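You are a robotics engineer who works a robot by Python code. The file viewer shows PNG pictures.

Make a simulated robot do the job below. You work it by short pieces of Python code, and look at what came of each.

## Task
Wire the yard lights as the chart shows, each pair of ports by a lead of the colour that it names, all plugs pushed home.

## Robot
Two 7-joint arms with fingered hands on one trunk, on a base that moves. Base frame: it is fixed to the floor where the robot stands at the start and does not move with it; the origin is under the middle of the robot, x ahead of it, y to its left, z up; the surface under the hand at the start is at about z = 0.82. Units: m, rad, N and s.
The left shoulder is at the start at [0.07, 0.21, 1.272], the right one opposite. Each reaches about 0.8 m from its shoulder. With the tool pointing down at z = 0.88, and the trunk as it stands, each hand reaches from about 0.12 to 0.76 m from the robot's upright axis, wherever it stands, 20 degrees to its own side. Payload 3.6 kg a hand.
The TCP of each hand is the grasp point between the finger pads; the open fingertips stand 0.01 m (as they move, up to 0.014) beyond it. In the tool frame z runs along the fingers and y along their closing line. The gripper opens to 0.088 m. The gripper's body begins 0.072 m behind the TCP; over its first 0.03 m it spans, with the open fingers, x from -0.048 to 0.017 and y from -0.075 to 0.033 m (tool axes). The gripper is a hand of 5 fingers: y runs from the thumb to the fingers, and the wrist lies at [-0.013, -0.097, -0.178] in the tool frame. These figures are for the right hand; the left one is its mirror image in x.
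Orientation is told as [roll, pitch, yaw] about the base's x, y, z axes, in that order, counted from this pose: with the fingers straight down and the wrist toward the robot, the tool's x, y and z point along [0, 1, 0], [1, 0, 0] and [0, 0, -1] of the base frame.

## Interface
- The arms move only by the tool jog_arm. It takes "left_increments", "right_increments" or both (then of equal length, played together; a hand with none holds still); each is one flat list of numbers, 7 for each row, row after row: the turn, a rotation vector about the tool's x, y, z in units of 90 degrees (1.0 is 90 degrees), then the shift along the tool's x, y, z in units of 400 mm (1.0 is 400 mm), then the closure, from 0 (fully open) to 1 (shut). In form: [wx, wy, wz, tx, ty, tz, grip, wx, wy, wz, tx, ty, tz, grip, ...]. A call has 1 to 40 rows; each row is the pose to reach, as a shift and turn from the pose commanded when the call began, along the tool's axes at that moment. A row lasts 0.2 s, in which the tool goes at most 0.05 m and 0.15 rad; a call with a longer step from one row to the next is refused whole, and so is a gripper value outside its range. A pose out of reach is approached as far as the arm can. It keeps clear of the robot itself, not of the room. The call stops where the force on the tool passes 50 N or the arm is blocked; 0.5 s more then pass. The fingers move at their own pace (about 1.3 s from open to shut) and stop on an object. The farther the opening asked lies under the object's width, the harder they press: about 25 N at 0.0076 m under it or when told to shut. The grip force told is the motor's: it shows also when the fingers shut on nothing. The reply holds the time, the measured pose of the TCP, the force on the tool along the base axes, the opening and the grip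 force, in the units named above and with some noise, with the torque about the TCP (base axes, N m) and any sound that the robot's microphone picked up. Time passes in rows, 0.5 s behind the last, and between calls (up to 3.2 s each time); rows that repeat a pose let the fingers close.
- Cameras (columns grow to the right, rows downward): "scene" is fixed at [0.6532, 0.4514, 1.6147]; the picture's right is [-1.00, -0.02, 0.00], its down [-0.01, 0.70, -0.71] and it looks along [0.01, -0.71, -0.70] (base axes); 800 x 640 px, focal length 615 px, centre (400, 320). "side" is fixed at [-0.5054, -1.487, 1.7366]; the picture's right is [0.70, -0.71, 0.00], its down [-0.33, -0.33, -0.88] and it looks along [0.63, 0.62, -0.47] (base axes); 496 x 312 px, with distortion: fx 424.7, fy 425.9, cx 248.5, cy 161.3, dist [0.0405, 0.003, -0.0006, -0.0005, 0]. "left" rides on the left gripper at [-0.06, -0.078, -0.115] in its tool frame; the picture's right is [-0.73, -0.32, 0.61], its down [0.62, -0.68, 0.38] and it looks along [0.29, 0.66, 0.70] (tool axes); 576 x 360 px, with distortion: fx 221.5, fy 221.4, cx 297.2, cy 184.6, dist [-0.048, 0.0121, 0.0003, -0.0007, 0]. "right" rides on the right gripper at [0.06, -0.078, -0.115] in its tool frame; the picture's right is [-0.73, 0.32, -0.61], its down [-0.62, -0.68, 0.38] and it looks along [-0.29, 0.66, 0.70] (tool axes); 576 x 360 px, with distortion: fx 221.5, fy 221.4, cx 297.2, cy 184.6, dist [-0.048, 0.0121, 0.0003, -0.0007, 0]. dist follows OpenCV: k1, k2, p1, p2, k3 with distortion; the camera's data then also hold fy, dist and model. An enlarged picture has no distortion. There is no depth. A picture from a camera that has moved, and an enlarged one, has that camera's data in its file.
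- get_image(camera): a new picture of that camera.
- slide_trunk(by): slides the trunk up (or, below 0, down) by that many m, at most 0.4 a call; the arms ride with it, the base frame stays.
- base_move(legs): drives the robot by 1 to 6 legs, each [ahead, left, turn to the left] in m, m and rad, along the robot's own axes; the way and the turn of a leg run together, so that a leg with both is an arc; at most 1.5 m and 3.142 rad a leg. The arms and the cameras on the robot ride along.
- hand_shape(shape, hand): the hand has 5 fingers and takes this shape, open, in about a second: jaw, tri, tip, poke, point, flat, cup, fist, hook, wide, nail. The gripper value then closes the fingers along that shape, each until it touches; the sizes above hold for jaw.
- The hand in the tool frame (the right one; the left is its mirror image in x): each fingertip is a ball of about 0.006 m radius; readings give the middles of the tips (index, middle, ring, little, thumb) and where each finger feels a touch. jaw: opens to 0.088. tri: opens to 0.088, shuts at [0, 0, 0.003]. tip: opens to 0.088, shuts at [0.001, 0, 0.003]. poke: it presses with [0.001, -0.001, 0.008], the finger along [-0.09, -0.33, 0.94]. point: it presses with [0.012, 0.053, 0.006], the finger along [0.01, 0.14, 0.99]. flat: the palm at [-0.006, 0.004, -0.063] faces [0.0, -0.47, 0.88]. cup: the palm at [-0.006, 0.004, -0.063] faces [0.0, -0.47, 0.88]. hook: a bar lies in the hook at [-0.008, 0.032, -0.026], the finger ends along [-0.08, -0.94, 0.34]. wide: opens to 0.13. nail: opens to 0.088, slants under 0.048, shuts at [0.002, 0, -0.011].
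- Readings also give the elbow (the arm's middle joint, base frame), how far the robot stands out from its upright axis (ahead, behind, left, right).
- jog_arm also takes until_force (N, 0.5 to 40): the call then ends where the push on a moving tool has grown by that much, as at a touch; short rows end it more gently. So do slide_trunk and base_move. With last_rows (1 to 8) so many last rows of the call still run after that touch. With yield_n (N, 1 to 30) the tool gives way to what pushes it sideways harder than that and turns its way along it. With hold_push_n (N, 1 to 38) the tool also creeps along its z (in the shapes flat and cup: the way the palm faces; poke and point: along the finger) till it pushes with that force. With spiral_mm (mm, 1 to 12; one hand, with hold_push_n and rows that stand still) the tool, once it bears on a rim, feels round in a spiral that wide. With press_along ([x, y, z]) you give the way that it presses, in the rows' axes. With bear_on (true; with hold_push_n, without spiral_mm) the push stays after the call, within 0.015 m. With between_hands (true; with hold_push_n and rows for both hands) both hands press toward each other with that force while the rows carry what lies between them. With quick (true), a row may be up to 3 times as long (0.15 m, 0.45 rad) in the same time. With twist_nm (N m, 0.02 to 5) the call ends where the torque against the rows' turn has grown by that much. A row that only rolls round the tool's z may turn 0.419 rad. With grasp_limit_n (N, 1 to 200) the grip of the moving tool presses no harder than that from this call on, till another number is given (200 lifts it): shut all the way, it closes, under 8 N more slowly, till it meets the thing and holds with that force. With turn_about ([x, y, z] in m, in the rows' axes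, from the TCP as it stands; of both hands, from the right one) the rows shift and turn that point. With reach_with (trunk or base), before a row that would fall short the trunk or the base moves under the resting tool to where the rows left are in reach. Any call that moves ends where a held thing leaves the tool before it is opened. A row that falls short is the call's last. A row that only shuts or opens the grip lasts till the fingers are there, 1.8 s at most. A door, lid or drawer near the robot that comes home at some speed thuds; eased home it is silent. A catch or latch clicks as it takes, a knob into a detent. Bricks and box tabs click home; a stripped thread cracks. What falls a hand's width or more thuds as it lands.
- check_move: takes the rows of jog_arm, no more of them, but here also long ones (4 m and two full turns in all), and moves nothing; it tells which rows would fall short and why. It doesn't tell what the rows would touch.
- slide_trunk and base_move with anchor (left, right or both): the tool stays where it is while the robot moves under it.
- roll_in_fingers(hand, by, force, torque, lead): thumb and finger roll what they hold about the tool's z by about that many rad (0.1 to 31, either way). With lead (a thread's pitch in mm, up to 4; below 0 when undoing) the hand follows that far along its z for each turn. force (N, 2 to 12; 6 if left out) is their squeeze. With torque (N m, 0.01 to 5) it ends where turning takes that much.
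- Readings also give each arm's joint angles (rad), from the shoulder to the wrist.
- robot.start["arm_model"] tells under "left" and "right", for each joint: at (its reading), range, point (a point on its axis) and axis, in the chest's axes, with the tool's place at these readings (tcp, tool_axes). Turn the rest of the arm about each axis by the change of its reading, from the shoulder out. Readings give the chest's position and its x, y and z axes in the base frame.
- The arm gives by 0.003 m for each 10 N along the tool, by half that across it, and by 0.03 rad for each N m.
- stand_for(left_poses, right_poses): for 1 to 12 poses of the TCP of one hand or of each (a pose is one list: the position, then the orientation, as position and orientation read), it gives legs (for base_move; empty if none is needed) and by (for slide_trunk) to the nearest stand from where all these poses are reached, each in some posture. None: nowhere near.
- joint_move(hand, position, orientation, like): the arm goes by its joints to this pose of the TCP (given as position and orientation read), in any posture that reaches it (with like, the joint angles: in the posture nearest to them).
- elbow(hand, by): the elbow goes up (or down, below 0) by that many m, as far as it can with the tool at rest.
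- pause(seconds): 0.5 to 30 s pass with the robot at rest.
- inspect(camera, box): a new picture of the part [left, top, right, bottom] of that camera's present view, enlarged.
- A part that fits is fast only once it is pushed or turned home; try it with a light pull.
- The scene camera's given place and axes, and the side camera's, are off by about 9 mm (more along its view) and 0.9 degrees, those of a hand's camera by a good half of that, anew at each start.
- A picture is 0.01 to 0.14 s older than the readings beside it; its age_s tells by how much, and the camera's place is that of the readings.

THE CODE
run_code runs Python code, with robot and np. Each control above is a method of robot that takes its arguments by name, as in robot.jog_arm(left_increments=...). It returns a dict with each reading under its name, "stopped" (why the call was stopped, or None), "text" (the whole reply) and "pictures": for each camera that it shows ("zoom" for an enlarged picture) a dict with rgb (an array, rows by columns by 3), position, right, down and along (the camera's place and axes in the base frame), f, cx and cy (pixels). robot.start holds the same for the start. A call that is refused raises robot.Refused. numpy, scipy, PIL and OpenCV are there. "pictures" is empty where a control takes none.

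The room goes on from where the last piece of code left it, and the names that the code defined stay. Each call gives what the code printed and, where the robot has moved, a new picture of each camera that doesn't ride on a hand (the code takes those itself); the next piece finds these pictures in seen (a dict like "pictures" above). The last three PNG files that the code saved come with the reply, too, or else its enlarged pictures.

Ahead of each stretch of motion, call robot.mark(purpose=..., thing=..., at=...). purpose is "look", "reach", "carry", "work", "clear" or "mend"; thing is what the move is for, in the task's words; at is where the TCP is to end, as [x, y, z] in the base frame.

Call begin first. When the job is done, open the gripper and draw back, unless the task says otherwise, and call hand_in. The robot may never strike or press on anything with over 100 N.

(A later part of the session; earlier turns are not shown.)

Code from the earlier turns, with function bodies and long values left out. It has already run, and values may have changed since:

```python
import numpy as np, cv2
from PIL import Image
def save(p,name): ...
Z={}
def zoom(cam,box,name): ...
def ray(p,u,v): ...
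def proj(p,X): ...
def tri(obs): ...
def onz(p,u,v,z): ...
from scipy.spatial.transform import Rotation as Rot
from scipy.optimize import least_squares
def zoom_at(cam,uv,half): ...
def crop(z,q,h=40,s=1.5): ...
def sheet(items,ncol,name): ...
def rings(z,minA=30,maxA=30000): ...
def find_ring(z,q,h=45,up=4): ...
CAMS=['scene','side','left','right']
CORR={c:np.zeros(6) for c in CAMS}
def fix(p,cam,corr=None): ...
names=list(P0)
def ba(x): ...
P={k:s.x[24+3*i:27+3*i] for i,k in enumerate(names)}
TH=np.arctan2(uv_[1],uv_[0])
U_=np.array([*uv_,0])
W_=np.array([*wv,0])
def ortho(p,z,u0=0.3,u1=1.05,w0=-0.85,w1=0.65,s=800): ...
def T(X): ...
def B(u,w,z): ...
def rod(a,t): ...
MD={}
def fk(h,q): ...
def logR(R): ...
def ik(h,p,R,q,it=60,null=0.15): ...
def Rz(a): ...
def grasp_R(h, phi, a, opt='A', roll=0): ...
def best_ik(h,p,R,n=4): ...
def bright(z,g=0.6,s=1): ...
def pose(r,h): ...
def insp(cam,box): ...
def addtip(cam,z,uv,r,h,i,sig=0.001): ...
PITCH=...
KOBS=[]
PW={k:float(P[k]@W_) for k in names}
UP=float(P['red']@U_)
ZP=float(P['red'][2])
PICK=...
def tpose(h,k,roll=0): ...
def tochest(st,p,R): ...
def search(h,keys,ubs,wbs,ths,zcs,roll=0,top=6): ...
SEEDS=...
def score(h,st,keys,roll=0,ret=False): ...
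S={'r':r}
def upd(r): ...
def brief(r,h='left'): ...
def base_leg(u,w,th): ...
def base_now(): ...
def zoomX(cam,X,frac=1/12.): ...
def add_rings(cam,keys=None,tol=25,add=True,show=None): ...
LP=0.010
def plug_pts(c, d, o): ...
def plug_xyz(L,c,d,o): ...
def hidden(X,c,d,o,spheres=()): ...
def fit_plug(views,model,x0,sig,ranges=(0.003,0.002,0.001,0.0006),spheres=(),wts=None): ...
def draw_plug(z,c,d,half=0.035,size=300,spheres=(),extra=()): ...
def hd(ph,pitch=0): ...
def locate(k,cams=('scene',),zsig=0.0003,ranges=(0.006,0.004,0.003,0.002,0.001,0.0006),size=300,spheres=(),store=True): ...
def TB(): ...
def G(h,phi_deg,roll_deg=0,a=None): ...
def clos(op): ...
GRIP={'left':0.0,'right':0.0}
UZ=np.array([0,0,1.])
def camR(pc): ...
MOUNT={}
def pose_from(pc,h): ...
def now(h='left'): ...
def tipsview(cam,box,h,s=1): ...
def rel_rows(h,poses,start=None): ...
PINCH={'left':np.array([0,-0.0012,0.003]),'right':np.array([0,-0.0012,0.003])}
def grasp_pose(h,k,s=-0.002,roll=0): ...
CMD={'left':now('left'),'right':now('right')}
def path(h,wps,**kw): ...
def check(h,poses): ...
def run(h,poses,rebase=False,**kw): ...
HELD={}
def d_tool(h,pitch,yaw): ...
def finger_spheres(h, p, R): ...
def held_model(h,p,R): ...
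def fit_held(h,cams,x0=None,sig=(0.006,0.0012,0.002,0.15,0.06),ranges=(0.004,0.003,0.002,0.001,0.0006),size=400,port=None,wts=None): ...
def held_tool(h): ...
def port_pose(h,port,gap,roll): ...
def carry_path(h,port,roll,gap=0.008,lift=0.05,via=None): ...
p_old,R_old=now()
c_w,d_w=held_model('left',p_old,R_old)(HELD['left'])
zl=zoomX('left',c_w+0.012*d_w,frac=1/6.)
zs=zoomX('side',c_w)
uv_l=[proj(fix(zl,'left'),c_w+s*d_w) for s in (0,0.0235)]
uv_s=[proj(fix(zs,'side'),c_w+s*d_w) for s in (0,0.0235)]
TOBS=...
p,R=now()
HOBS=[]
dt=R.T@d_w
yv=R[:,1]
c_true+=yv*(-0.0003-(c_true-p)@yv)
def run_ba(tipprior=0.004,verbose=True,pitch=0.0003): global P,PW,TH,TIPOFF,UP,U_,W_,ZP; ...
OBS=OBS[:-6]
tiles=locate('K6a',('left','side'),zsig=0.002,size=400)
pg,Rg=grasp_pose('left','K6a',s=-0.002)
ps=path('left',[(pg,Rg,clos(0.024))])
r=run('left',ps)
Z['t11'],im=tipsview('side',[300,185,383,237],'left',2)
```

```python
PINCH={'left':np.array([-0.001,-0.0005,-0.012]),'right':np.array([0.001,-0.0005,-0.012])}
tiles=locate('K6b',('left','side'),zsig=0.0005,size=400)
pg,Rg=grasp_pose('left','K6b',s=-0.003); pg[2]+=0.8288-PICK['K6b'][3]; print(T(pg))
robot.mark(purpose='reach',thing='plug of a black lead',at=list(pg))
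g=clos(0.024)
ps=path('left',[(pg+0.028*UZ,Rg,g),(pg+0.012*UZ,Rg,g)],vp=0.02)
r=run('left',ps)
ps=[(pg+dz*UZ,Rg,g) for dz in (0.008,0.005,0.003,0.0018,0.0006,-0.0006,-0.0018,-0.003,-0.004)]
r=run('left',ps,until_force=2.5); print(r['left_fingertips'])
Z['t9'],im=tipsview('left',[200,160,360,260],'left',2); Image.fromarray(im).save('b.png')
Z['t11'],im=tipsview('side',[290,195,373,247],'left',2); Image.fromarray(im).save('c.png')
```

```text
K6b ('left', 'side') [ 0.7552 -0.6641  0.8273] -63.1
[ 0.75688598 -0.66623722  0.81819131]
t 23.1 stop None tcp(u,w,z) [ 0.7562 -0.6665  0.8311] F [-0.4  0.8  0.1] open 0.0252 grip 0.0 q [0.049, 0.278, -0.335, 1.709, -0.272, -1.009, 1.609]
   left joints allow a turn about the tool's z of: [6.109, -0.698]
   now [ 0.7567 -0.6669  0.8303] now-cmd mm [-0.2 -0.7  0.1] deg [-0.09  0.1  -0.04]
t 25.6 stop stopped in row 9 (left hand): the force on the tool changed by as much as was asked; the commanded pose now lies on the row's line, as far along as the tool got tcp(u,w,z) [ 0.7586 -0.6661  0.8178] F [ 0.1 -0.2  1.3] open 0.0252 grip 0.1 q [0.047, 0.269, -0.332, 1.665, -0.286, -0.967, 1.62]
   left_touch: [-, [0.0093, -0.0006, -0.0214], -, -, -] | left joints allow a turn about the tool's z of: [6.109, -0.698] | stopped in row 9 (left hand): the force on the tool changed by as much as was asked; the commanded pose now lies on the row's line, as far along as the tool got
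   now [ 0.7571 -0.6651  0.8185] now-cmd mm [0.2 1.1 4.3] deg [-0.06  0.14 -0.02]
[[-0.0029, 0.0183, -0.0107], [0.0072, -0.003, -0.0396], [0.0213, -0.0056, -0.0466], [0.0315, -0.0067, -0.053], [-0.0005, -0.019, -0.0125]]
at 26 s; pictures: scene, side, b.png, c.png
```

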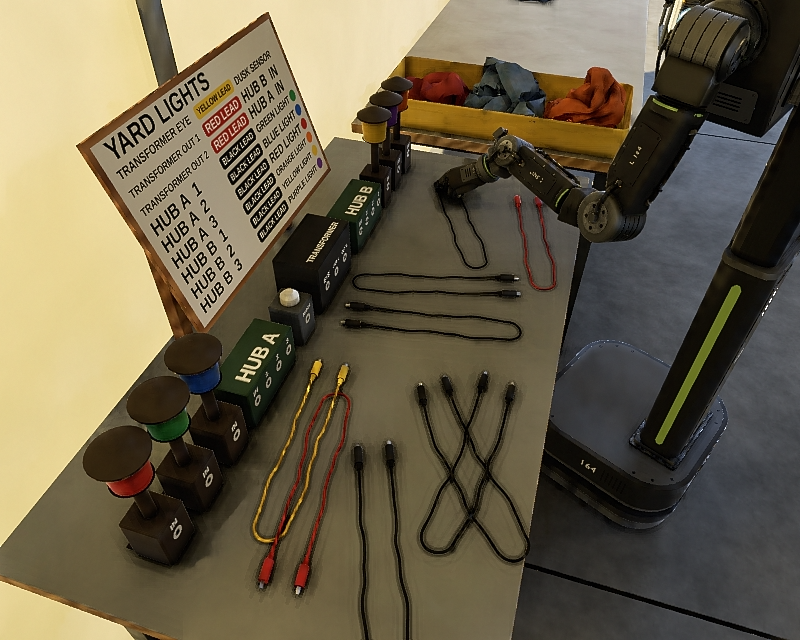

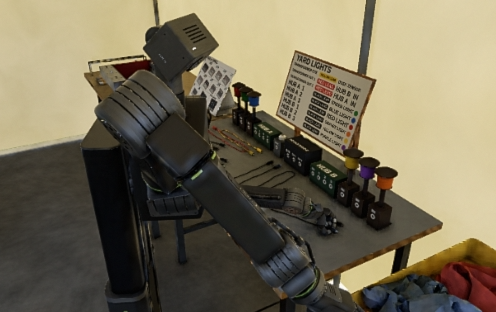

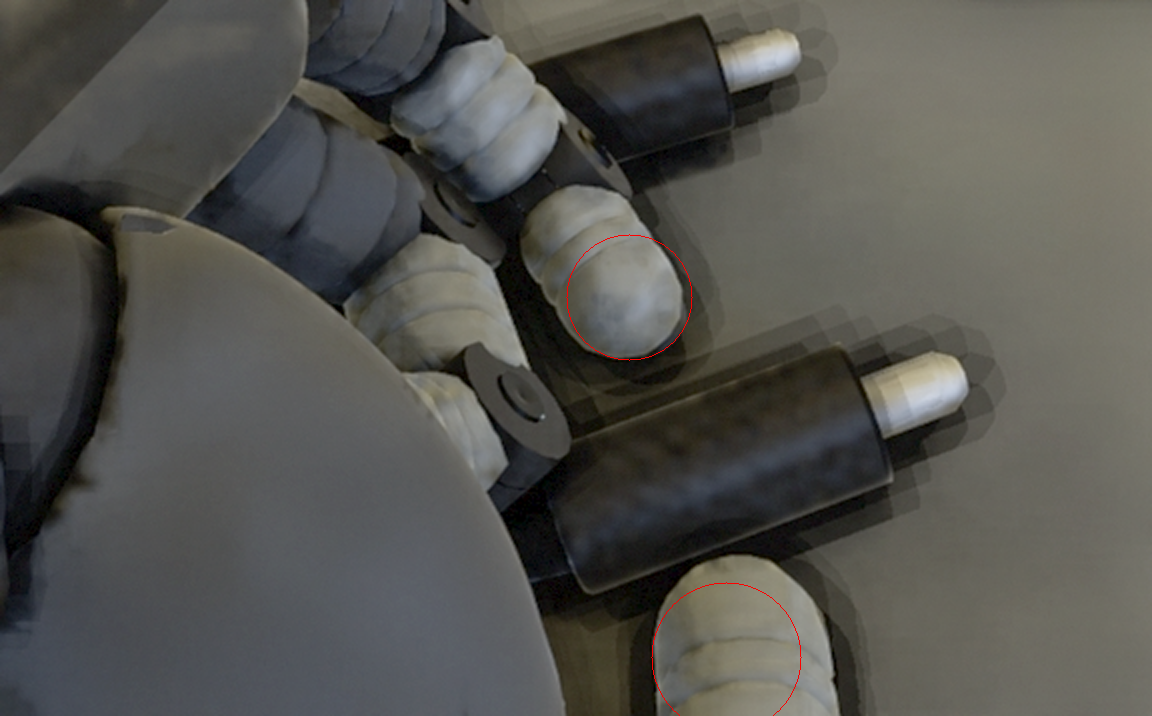

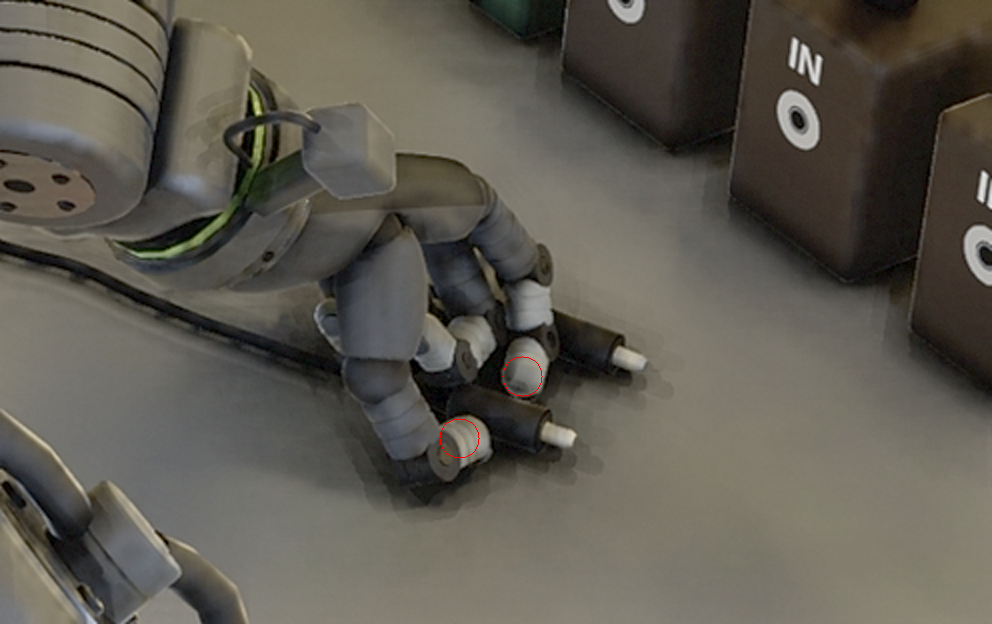

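```python
p,R=CMD['left']; q=p-0.0012*UZ
r=run('left',[(q,R,1.0),(q,R,1.0),(q,R,1.0)],grasp_limit_n=6); print(r['left_fingertips'])
Z['t9'],im=tipsview('left',[200,160,360,260],'left',2); Image.fromarray(im).save('b.png')
Z['t11'],im=tipsview('side',[290,195,373,247],'left',2); Image.fromarray(im).save('c.png')
```

```text
t 27.0 stop None tcp(u,w,z) [ 0.7564 -0.6652  0.8167] F [ 0.3 -0.   2.1] open 0.0102 grip 2.4 q [0.044, 0.269, -0.332, 1.663, -0.288, -0.963, 1.621]
   left_mean force: [0.05, 0.83, 2.32] | left_touch: [[-0.0018, 0.0037, -0.0081], -, -, -, [-0.0004, -0.0161, -0.0078]] | right_mean force: [0.07, -0.12, -0.09] | left joints allow a turn about the tool's z of: [6.109, -0.698]
   now [ 0.7551 -0.6639  0.8176] now-cmd mm [-2.   1.2  0.4] deg [ 0.01  0.04 -0.2 ]
[[-0.0033, 0.0064, -0.0102], [0.0079, -0.0044, -0.0388], [0.0213, -0.0056, -0.0466], [0.0315, -0.0067, -0.053], [-0.0015, -0.0178, -0.0132]]
at 27 s; pictures: scene, side, b.png, c.png
```

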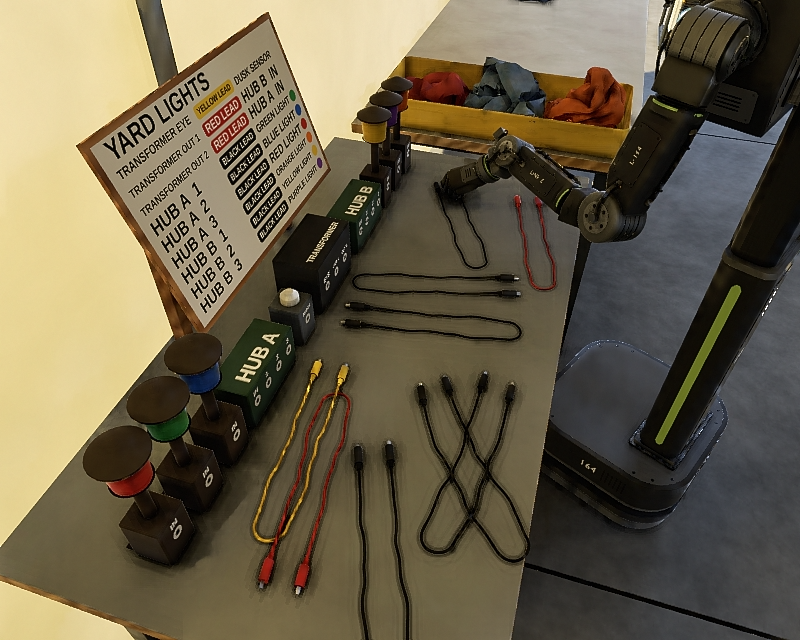

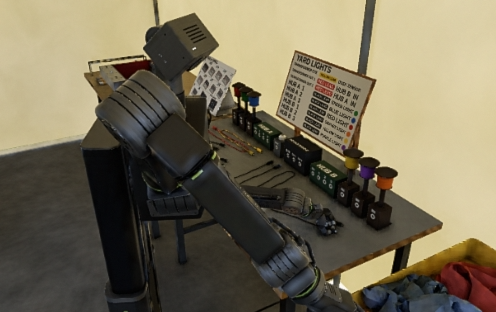

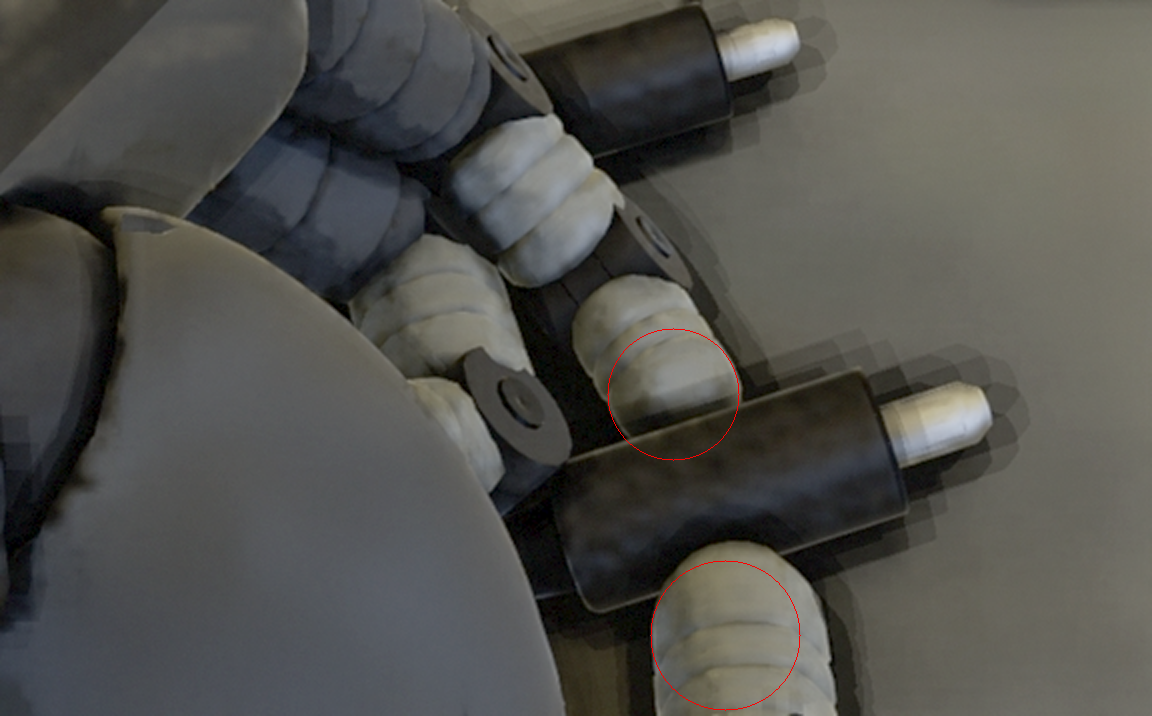

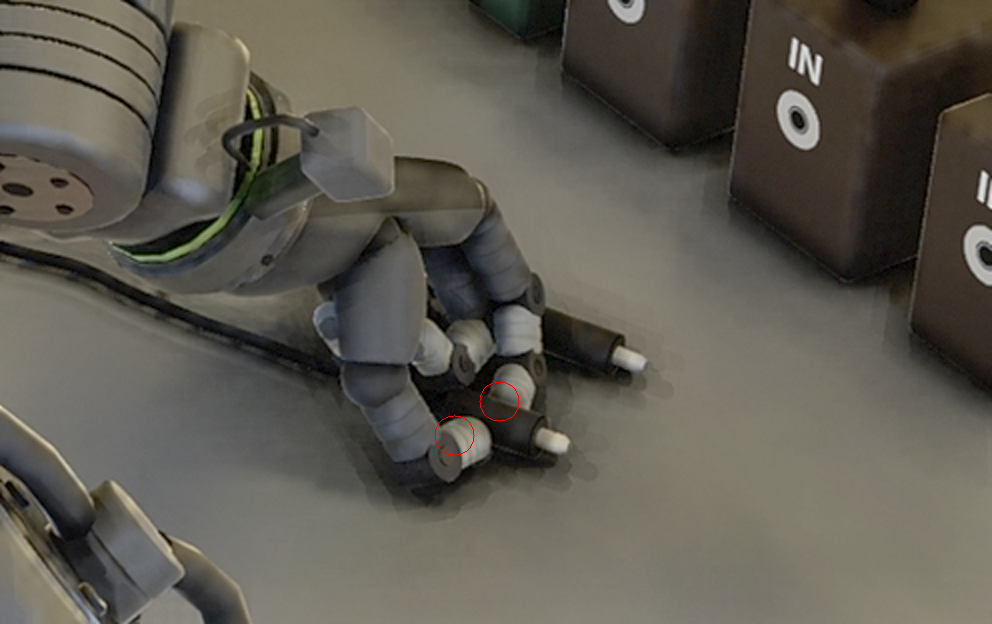

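```python
p,R=CMD['left']
robot.mark(purpose='carry',thing='black lead plug to the purple light',at=list(P['purple']-0.03*U_))
r=run('left',[(p+dz*UZ,R,1.0) for dz in (0.001,0.003,0.007,0.014,0.022,0.028)]); print(r['left_fingertips'])
Z['t9'],im=tipsview('left',[200,160,360,260],'left',2); Image.fromarray(im).save('b.png')
Z['t11'],im=tipsview('side',[290,190,373,242],'left',2); Image.fromarray(im).save('c.png')
```

```text
t 28.9 stop None tcp(u,w,z) [ 0.757  -0.6657  0.8457] F [-0.6 -0.2 -0.8] open 0.0053 grip 2.5 q [0.047, 0.278, -0.321, 1.758, -0.255, -1.049, 1.58]
   left_touch: [[-0.0029, 0.0036, -0.0089], -, -, -, [-0.0016, -0.0097, -0.0113]] | left joints allow a turn about the tool's z of: [6.109, -0.524]
   now [ 0.7566 -0.6657  0.8457] now-cmd mm [-0.5 -0.6  0.4] deg [-0.07 -0.1   0.03]
[[-0.0027, 0.0055, -0.0093], [0.0068, -0.0028, -0.0442], [0.0203, -0.0054, -0.052], [0.0296, -0.0054, -0.0564], [-0.0015, -0.0146, -0.0109]]
at 29 s; pictures: scene, side, b.png, c.png
```

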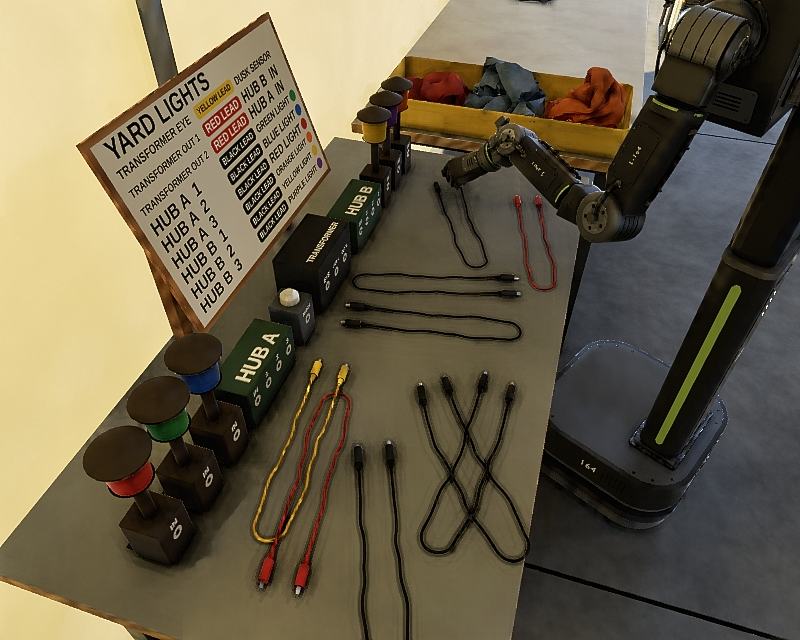

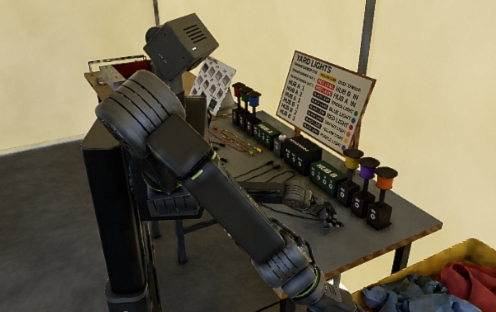

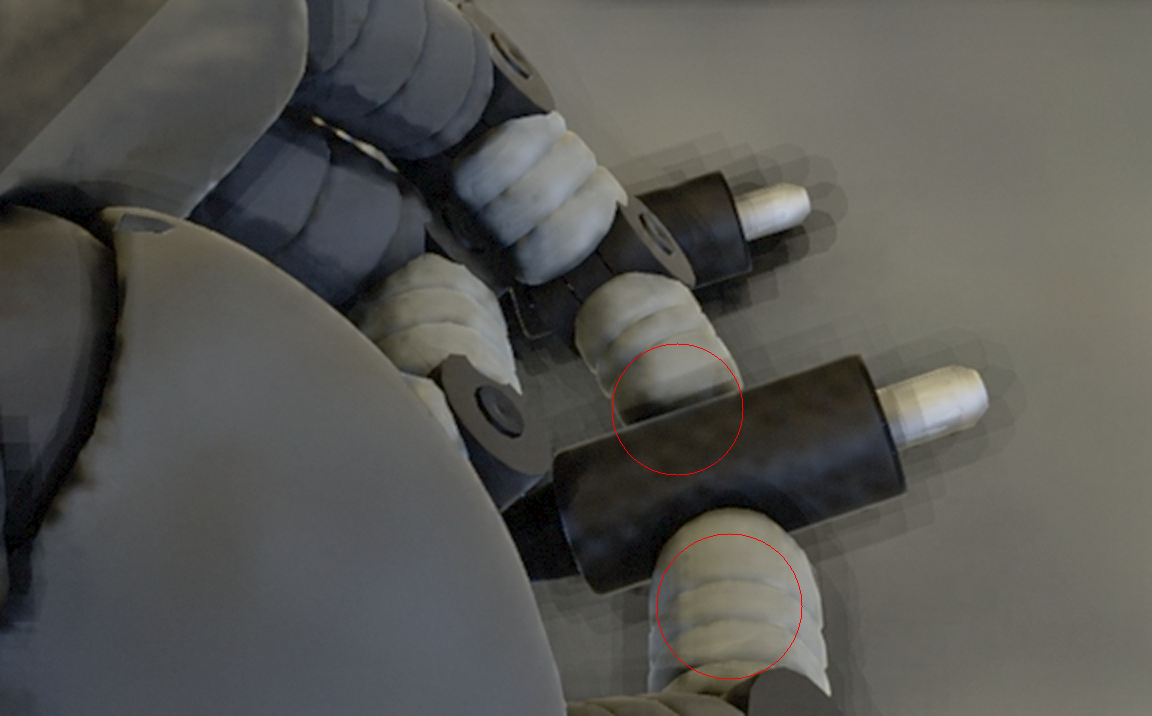

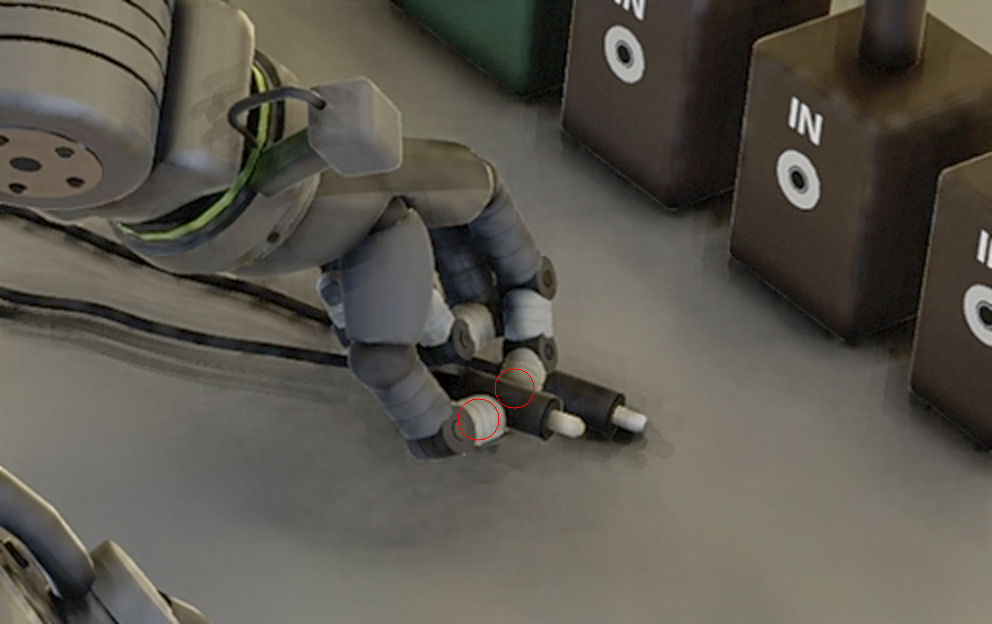

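```python
def finger_spheres(h,p,R):
    ft=np.array(S['r'][h+'_fingertips']); i,t=ft[0],ft[4]
    sp=[(i+[0,0.004,0],0.007),(i+[0,0.011,-0.003],0.0075),(i+[0,0.018,-0.007],0.008),(t+[0,-0.001,0],0.0075),(t+[0,-0.008,-0.001],0.008),(t+[0,-0.016,-0.002],0.009),(t+[0,-0.023,-0.004],0.010)]
    return [(p+R@c,r_) for c,r_ in sp]
def held_model(h,p,R):
    def m(x):
        d=d_tool(h,x[3],x[4]); d0=d_tool(h,0,0); y=np.array([0,1.,0]); n=np.cross(d0,y); n*=np.sign(-n[2])
        c=np.array([-0.002 if h=='left' else 0.002,0,-0.010])+x[1]*y+x[2]*n+x[0]*d
        return p+R@c,R@d
    return m
tiles=fit_held('left',('left','side'),x0=[0.002,-0.003,0,0,0],sig=(0.006,0.003,0.003,0.15,0.1))
p,R=CMD['left']
r=run('left',[(p+dz*UZ,R,1.0) for dz in (0.002,0.004,0.006,0.006)],grasp_limit_n=14); print(r['left_fingertips'])
tiles+=fit_held('left',('left','side'),sig=(0.006,0.003,0.003,0.15,0.1)); sheet(tiles,2,'a.png')
```

```text
held s,y,n mm [ 2.8 -3.2  0.9] pitch,yaw [-0.6 -0.6] tip [ 0.7638 -0.6874  0.8564] dir [ 0.444 -0.896  0.012]
t 29.9 stop None tcp(u,w,z) [ 0.7567 -0.6652  0.8476] F [ 0.7 -0.5 -0.1] open 0.0048 grip 6.3 q [0.049, 0.278, -0.318, 1.766, -0.25, -1.061, 1.573]
   left_touch: [[-0.0034, 0.0029, -0.0104], -, -, -, [-0.0025, -0.0096, -0.0116]] | left joints allow a turn about the tool's z of: [6.109, -0.524]
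   now [ 0.7566 -0.665   0.8489] now-cmd mm [-0.5  0.1 -2.4] deg [-0.03 -0.07 -0.07]
[[-0.0027, 0.0055, -0.0093], [0.0072, -0.0017, -0.0478], [0.0215, -0.004, -0.054], [0.0309, -0.005, -0.0592], [-0.0019, -0.0142, -0.0127]]
held s,y,n mm [ 2.3 -3.3  1.4] pitch,yaw [-1.5 -0.7] tip [ 0.7633 -0.6863  0.8605] dir [ 0.44  -0.898  0.027]
at 30 s; pictures: scene, side, a.png
```

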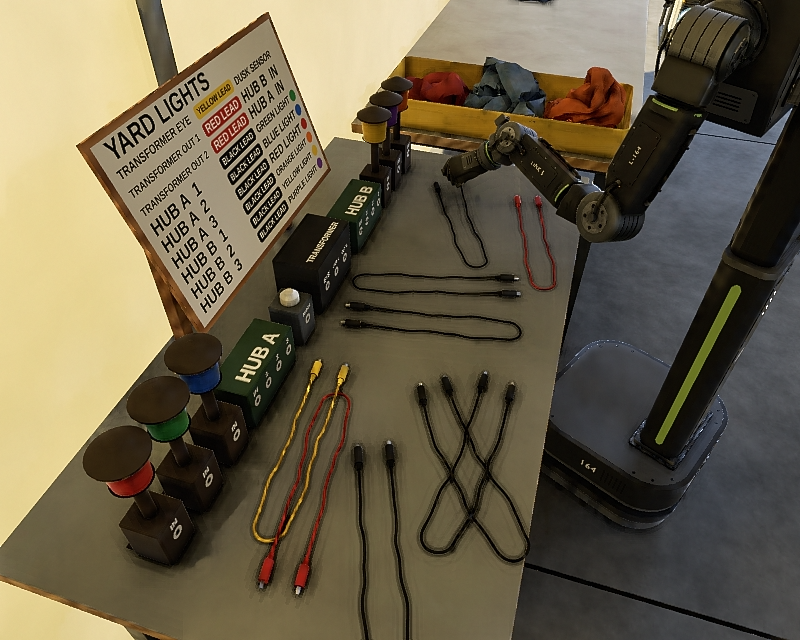

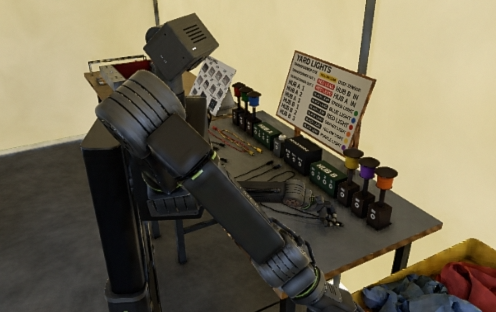

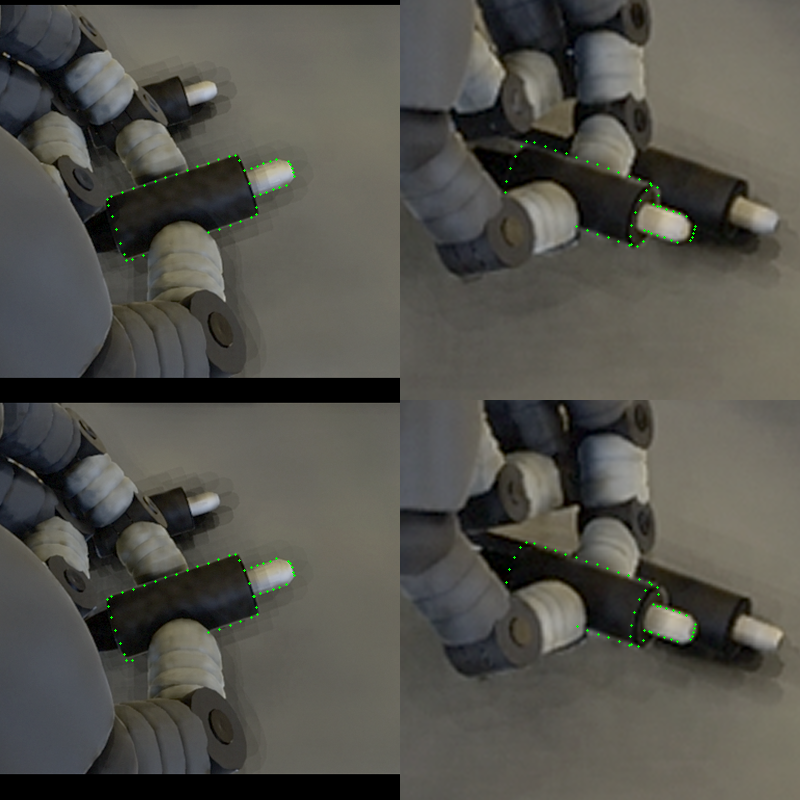

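```python
def cam_box(h,p,R,n=4):
    Rc=R@MOUNT[h][1]@Rot.from_rotvec(CORR[h][:3]).as_matrix(); o=p+R@(MOUNT[h][0]+MOUNT[h][1]@CORR[h][3:])
    g=np.array([[a,b,c] for a in np.linspace(-.011,.011,n) for b in np.linspace(-.011,.011,n) for c in np.linspace(-.036,-.006,n)])
    return o+g@Rc.T
LAMP=[(0.0285,0.975),(0.0245,0.978),(0.028,1.024),(0.037,1.026),(0.0,1.043)]
z=insp('side',[300,150,400,213]); zz=fix(z,'side'); im=bright(z,s=2.4); p,R=now()
for q in proj(zz,cam_box('left',p,R,2))*2.4: cv2.circle(im,tuple(q.astype(int)),3,(255,0,0),-1)
an=np.linspace(0,2*np.pi,40)
for k in ('purple','orange'):
    for rad,zc in LAMP:
        c=P[k]+0.03*U_; c[2]=zc
        for q in proj(zz,c+rad*(np.cos(an)[:,None]*U_+np.sin(an)[:,None]*W_))*2.4: cv2.circle(im,tuple(q.astype(int)),1,(0,255,0),-1)
Image.fromarray(im).save('a.png')
z=insp('scene',[340,60,540,220]); zz=fix(z,'scene'); im=bright(z,s=1.5)
for q in proj(zz,cam_box('left',p,R,2))*1.5: cv2.circle(im,tuple(q.astype(int)),3,(255,0,0),-1)
for k in ('yellow',):
    for rad,zc in LAMP:
        c=P[k]+0.03*U_; c[2]=zc
        for q in proj(zz,c+rad*(np.cos(an)[:,None]*U_+np.sin(an)[:,None]*W_))*1.5: cv2.circle(im,tuple(q.astype(int)),1,(0,255,0),-1)
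Image.fromarray(im).save('b.png')
```

```text
at 30 s; pictures: a.png, b.png
```

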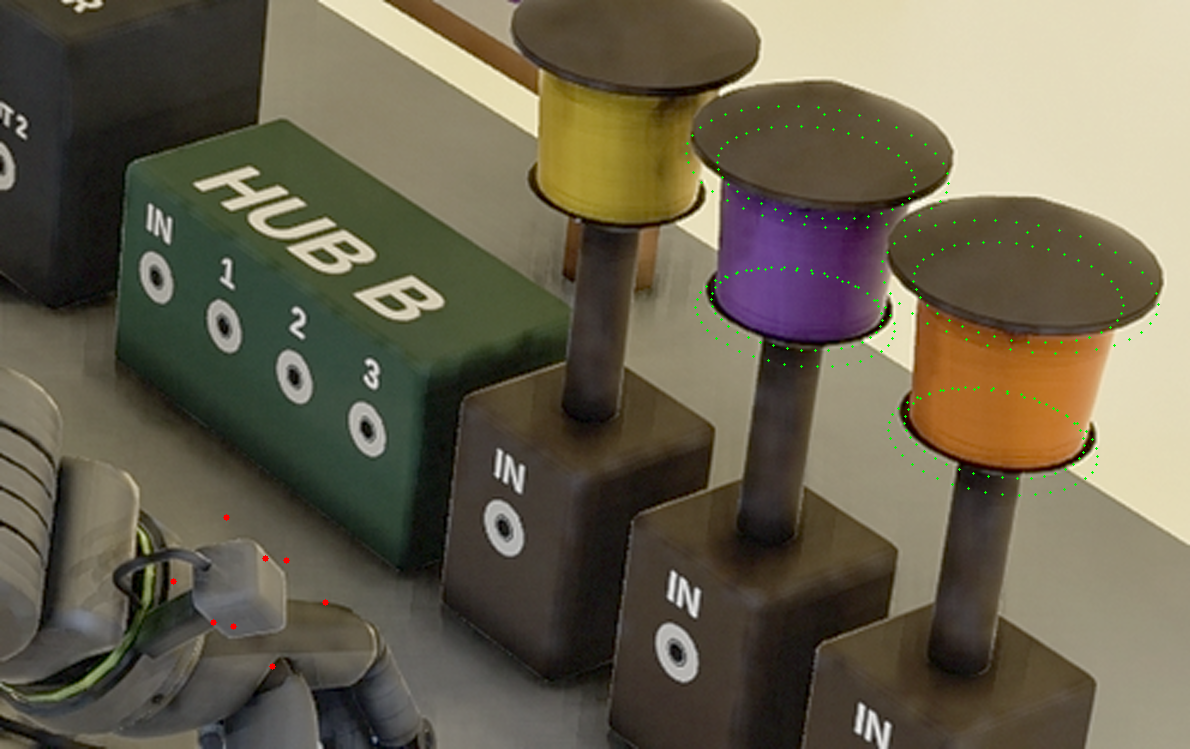

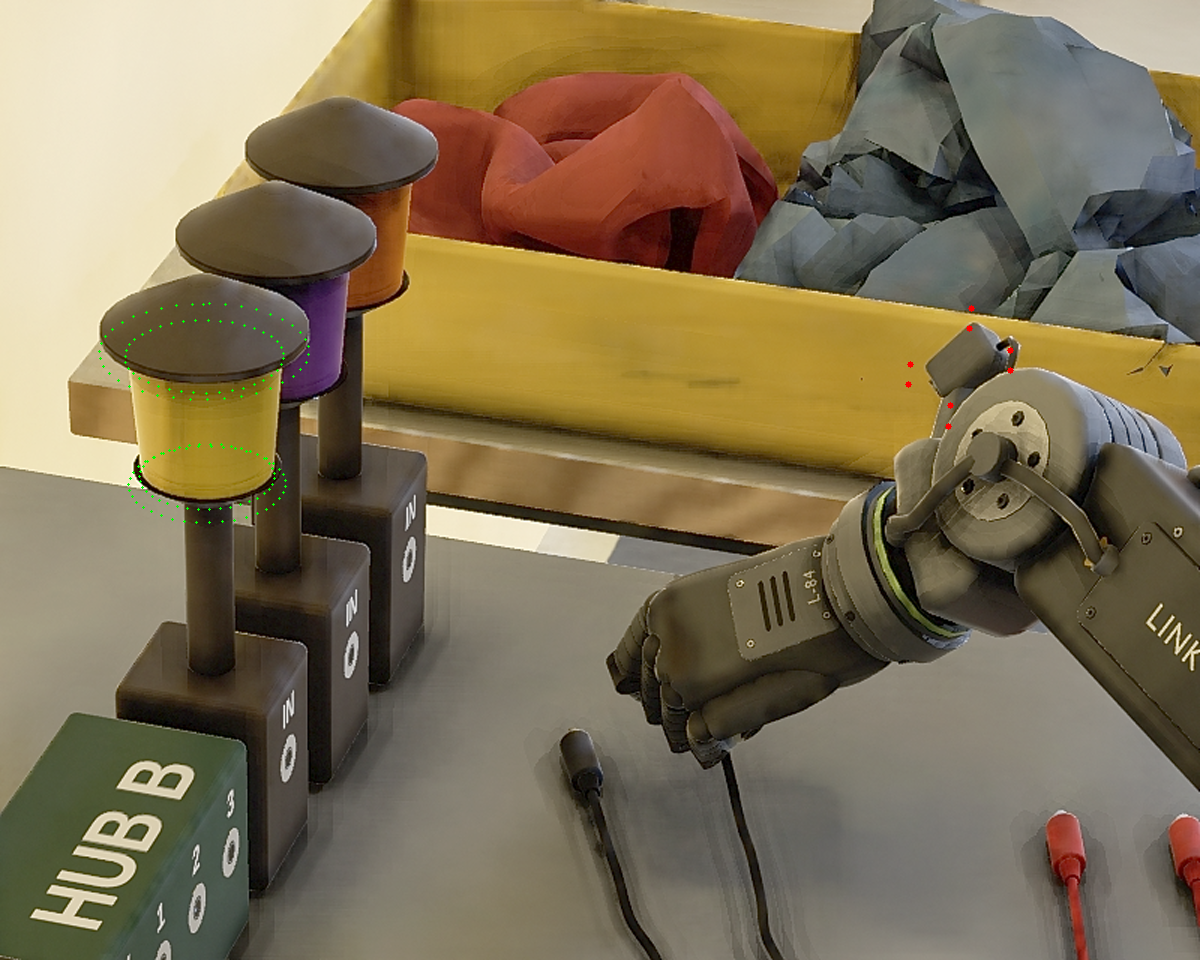

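```python
def cam_box(h,p,R,n=4):
    Rc=R@MOUNT[h][1]@Rot.from_rotvec(CORR[h][:3]).as_matrix(); o=p+R@(MOUNT[h][0]+MOUNT[h][1]@CORR[h][3:])
    g=np.array([[a,b,c] for a in np.linspace(-.0095,.0095,n) for b in np.linspace(-.0095,.0095,n) for c in np.linspace(-.037,-.009,n)])
    return o+g@Rc.T
PROF=np.array([(0.008,z) for z in np.linspace(0.9,0.98,20)]+[(r_,0.981) for r_ in np.linspace(0.008,0.0265,6)]+[(0.0245+0.004*t,0.984+0.046*t) for t in np.linspace(0,1,20)]+[(r_,1.031) for r_ in np.linspace(0.028,0.0375,5)]+[(0.0375*(1-t),1.034+0.016*t) for t in np.linspace(0,1,12)])
def lamp_clear(X):
    best=1
    for k in ('red','green','blue','yellow','purple','orange'):
        c=P[k]+0.03*U_; rho=np.linalg.norm((X-c)[:,:2],axis=1)
        d=np.sqrt((rho[:,None]-PROF[None,:,0])**2+(X[:,2:3]-PROF[None,:,1])**2); j=d.argmin(1); dd=d.min(1)
        inside=(rho<np.interp(X[:,2],[0.9,0.98,0.981,1.03,1.031,1.034,1.05],[0.008,0.008,0.0265,0.0285,0.0375,0.0375,0]))&(X[:,2]<1.05)
        best=min(best,np.where(inside,-dd,dd).min())
    return best
for port in ('purple','yellow','B3','orange','blue','AIN'):
    print(port,[(ro,round(1000*lamp_clear(cam_box('left',*port_pose('left',port,-LP,ro))))) for ro in (5,0,-5,-10,-15,-20,-25,-30,-40)])
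for ro in (0,-10,-20):
    ps=carry_path('left','purple',ro,gap=0.010,lift=0.015); print(ro,len(ps),check('left',ps))
```

```text
purple [(5, 14), (0, 14), (-5, 8), (-10, 8), (-15, 13), (-20, 14), (-25, 7), (-30, 4), (-40, 10)]
yellow [(5, 14), (0, 14), (-5, 8), (-10, 8), (-15, 13), (-20, 14), (-25, 7), (-30, 4), (-40, 10)]
B3 [(5, 17), (0, 14), (-5, 9), (-10, 5), (-15, 9), (-20, 14), (-25, 20), (-30, 30), (-40, 53)]
orange [(5, 66), (0, 56), (-5, 46), (-10, 34), (-15, 23), (-20, 14), (-25, 7), (-30, 4), (-40, 10)]
blue [(5, 66), (0, 56), (-5, 46), (-10, 34), (-15, 23), (-20, 14), (-25, 7), (-30, 4), (-40, 10)]
AIN [(5, 125), (0, 113), (-5, 101), (-10, 89), (-15, 77), (-20, 65), (-25, 54), (-30, 42), (-40, 21)]
0 13 left hand would fall short: row 8, 9, 10, 11, 12, 13 (row 8: the arm would meet the robot's body; short by 0.008 m and 0.087 rad; another posture of the arm reaches the last pose; with reach_with the robot looks for a place from which the rows are in reach)
left fingertips at the last pose, as now bent (base frame): [[0.649, -0.836, 0.863], [0.619, -0.836, 0.891], [0.604, -0.834, 0.889], [0.593, -0.833, 0.888], [0.641, -0.854, 0.865]]
-10 13 left hand would fall short: row 9, 10, 11, 12 (row 9: the arm would meet the robot's body; short by 0.015 m and 0.157 rad; another posture of the arm reaches the last pose; with reach_with the robot looks for a place from which the rows are in reach)
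left fingertips at the last pose, as now bent (base frame): [[0.649, -0.836, 0.861], [0.62, -0.831, 0.89], [0.605, -0.83, 0.888], [0.594, -0.829, 0.888], [0.641, -0.854, 0.867]]
-20 13 left hand would fall short: row 9 (row 9: the arm would meet the robot's body; short by 0.007 m and 0.07 rad; another posture of the arm reaches the last pose; with reach_with the robot looks for a place from which the rows are in reach)
left fingertips at the last pose, as now bent (base frame): [[0.649, -0.837, 0.86], [0.621, -0.827, 0.889], [0.606, -0.826, 0.887], [0.595, -0.825, 0.887], [0.642, -0.854, 0.869]]
at 30 s; pictures: scene, side
```

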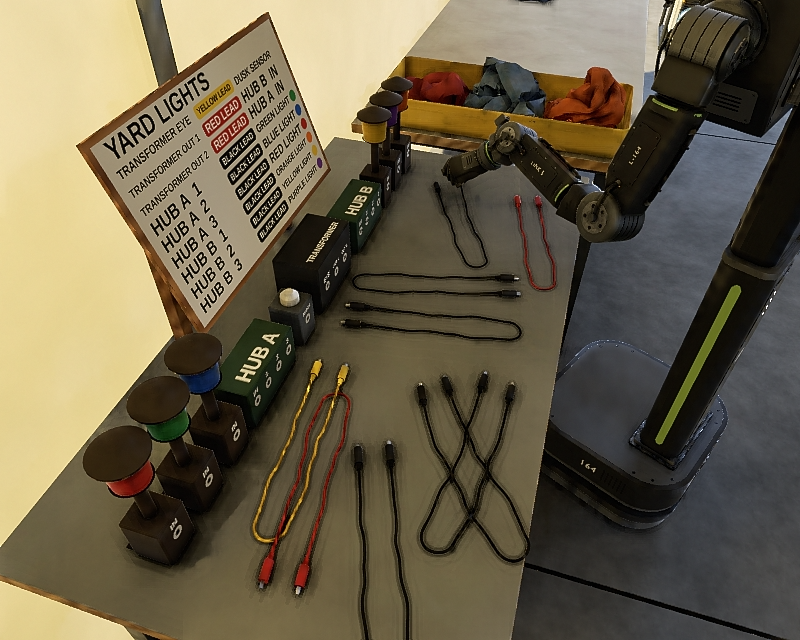

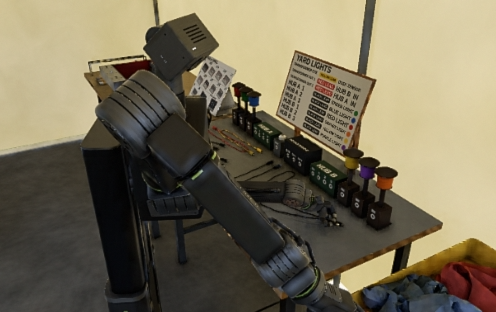

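```python
def chest():
    r=S['r']; C=np.array(r['chest axes']).T; U,_,Vt=np.linalg.svd(C); return np.array(r['chest position']),U@Vt
def family(h,p,R,q0=None,step=0.12,n=40,ch=None):
    c,C=ch or chest(); pc=C.T@(p-c); Rc=C.T@R; lo,hi=MD[h]['lim'].T; sols=[]
    seeds=([np.array(q0)] if q0 is not None else [])+SEEDS
    for s in seeds:
        q,err,mg,el=ik(h,pc,Rc,s,it=40)
        if err>1e-3 or any(np.abs(q-x[0]).max()<0.15 for x in sols): continue
        fam=[(q,mg,el)]
        for sg in (1,-1):
            qq=q.copy(); prev=None
            for i in range(n):
                pp,RR,axs,pts=fk(h,qq); J=np.vstack([np.cross(axs,pp-pts).T,0.3*axs.T]); v=np.linalg.svd(J)[2][-1]
                v=v*sg*np.sign(v[2]) if prev is None else v*np.sign(v@prev); prev=v
                qq,err,mg,el=ik(h,pc,Rc,qq+v*step*2,it=6,null=0)
                if err>1e-3 or mg<=0.0: break
                if sg>0: fam.append((qq,mg,el))
                else: fam.insert(0,(qq,mg,el))
        sols+=fam
    return sols
p,R=CMD['left']
print('now',S['r']['left_joint angles'])
for q,mg,el in family('left',p,R,S['r']['left_joint angles'])[::2]: print(q.round(2),round(mg,2),el.round(2))
pe,Re=port_pose('left','purple',0.0,-20); print('end')
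for q,mg,el in family('left',pe,Re)[::2]: print(q.round(2),round(mg,2),el.round(2))
```

```text
now [0.049, 0.278, -0.318, 1.766, -0.25, -1.061, 1.573]
[ 1.24  0.73 -2.09  1.77  0.15 -1.14  2.89] 0.11 [ 0.3   0.4  -0.09]
[ 1.    0.8  -1.76  1.77  0.08 -1.16  2.67] 0.25 [ 0.26  0.41 -0.13]
[ 0.74  0.8  -1.42  1.77  0.02 -1.17  2.47] 0.24 [ 0.23  0.41 -0.17]
[ 0.49  0.74 -1.08  1.77 -0.05 -1.17  2.26] 0.24 [ 0.2   0.4  -0.21]
[ 0.28  0.61 -0.76  1.77 -0.13 -1.15  2.02] 0.26 [ 0.16  0.37 -0.25]
[ 0.12  0.42 -0.47  1.77 -0.21 -1.11  1.74] 0.31 [ 0.13  0.32 -0.28]
[ 0.03  0.17 -0.22  1.77 -0.27 -1.04  1.45] 0.37 [ 0.1   0.26 -0.3 ]
[ 0.   -0.09  0.01  1.77 -0.32 -0.96  1.13] 0.31 [ 0.1   0.18 -0.31]
[ 0.03 -0.34  0.24  1.77 -0.33 -0.87  0.81] 0.06 [ 0.11  0.12 -0.29]
end
[ 0.55 -0.1   0.11  1.13 -0.64 -1.4   2.26] 0.01 [ 0.25  0.18 -0.25]
[ 0.6  -0.28  0.42  1.13 -0.9  -1.27  2.12] 0.13 [ 0.26  0.14 -0.23]
[ 1.54  0.3  -2.54  1.13 -1.75  0.94  0.24] 0.03 [ 0.36  0.29 -0.03]
[ 1.41  0.42 -2.21  1.13 -2.    1.11  0.18] 0.31 [ 0.35  0.32 -0.06]
[ 1.25  0.5  -1.87  1.13 -2.22  1.25  0.09] 0.16 [ 0.33  0.33 -0.1 ]
[ 1.07  0.52 -1.53  1.13 -2.45  1.37 -0.03] 0.04 [ 0.31  0.34 -0.13]
at 30 s; pictures: none, as the robot has not moved
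```

```python
for port in ('purple','yellow','B3','orange','blue','AIN'):
    print(port,[(ro,round(1000*lamp_clear(cam_box('left',*port_pose('left',port,-LP,ro))))) for ro in (-35,-40,-45,-50,-55)])
for port in ('purple','orange'):
  for ro in (-40,-45):
    ps=carry_path('left',port,ro,gap=0.010,lift=0.015); pe,Re=port_pose('left',port,-LP-0.004,ro); print(port,ro,len(ps),check('left',ps+[(pe,Re,1.0)]))
pe,Re=port_pose('left','purple',0.0,-45); print('end')
for q,mg,el in family('left',pe,Re)[::2]: print(q.round(2),round(mg,2),el.round(2))
```

```text
purple [(-35, 6), (-40, 10), (-45, 15), (-50, 11), (-55, 7)]
yellow [(-35, 6), (-40, 10), (-45, 15), (-50, 23), (-55, 33)]
B3 [(-35, 41), (-40, 53), (-45, 65), (-50, 78), (-55, 90)]
orange [(-35, 6), (-40, 10), (-45, 15), (-50, 11), (-55, 7)]
blue [(-35, 6), (-40, 10), (-45, 15), (-50, 11), (-55, 7)]
AIN [(-35, 31), (-40, 21), (-45, 12), (-50, 6), (-55, 6)]
purple -40 14 every row is in reach
purple -45 15 every row is in reach
orange -40 14 every row is in reach
orange -45 15 every row is in reach
end
[ 0.7   0.63 -0.91  1.31  0.58 -1.16  2.96] 0.04 [ 0.25  0.37 -0.19]
[ 0.55  0.49 -0.57  1.31  0.4  -1.25  2.77] 0.16 [ 0.23  0.34 -0.22]
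[ 0.46  0.3  -0.26  1.31  0.19 -1.32  2.56] 0.1 [ 0.22  0.3  -0.25]
[ 0.43  0.1   0.03  1.31 -0.03 -1.33  2.34] 0.08 [ 0.22  0.24 -0.26]
[ 0.47 -0.11  0.32  1.31 -0.26 -1.3   2.11] 0.11 [ 0.23  0.19 -0.26]
[ 0.56 -0.29  0.62  1.31 -0.47 -1.22  1.9 ] 0.11 [ 0.25  0.14 -0.24]
[ 1.53  0.56 -2.41  1.31 -1.98  0.59  0.42] 0.16 [ 0.34  0.36 -0.03]
[ 1.36  0.67 -2.06  1.31 -2.11  0.76  0.28] 0.5 [ 0.31  0.38 -0.07]
[ 1.15  0.72 -1.7   1.31 -2.24  0.9   0.15] 0.51 [ 0.29  0.39 -0.1 ]
[ 0.94  0.72 -1.34  1.31 -2.37  1.03  0.01] 0.39 [ 0.27  0.39 -0.14]
[ 0.74  0.65 -0.99  1.31 -2.52  1.14 -0.14] 0.28 [ 0.25  0.38 -0.18]
[ 0.58  0.53 -0.65  1.31 -2.7   1.24 -0.32] 0.16 [ 0.24  0.35 -0.22]
at 30 s; pictures: scene, side
```

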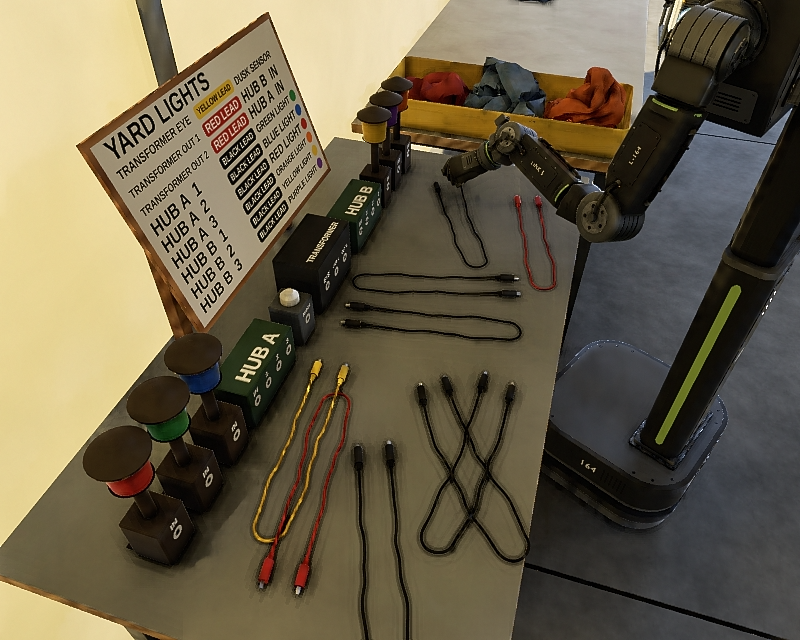

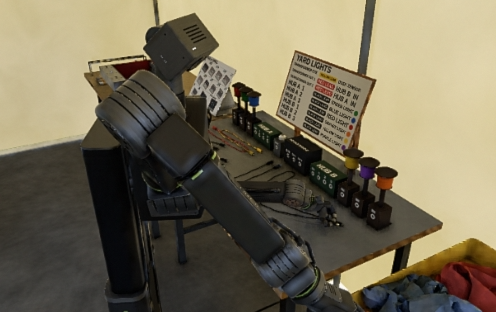

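```python
ps=carry_path('left','B3',-40,gap=0.010,lift=0.02); print(len(ps),check('left',ps))
robot.mark(purpose='carry',thing='black lead plug to HUB B 3',at=list(ps[-1][0]))
r=run('left',ps)
add_rings('left',['B1','B2','B3','yellow','purple','BIN'])
SIG=(0.006,0.003,0.003,0.15,0.1)
tiles=fit_held('left',('left','scene','side'),port='B3',sig=SIG); sheet(tiles,3,'a.png'); print(T(P['B3']))
```

```text
14 every row is in reach
t 33.0 stop None tcp(u,w,z) [ 0.8568 -0.4892  0.853 ] F [ 0.1 -0.2  0.2] open 0.004 grip 6.4 q [0.225, 0.305, 0.19, 1.501, 0.131, -1.368, 2.164]
   left_touch: [[-0.0057, 0.0025, -0.0086], -, -, -, [-0.0028, -0.0102, -0.0107]] | left joints allow a turn about the tool's z of: [6.283, -1.047]
   now [ 0.8565 -0.4887  0.8525] now-cmd mm [-1.3 -0.4 -3.5] deg [-0.05 -0.39  0.04]
left {'B1': [-0.9, -0.4], 'B2': [-1.1, -0.7], 'B3': [-1.3, -1.1], 'yellow': [-1.7, -1.9], 'BIN': [-0.8, 0.1]}
held s,y,n mm [ 3.  -4.9  4.4] pitch,yaw [ -7.6 -11.9] tip [ 0.8789 -0.4856  0.872 ] dir [ 0.974 -0.081  0.211]
[ 0.89020429 -0.48373973  0.86660083]
at 33 s; pictures: scene, side, a.png
```

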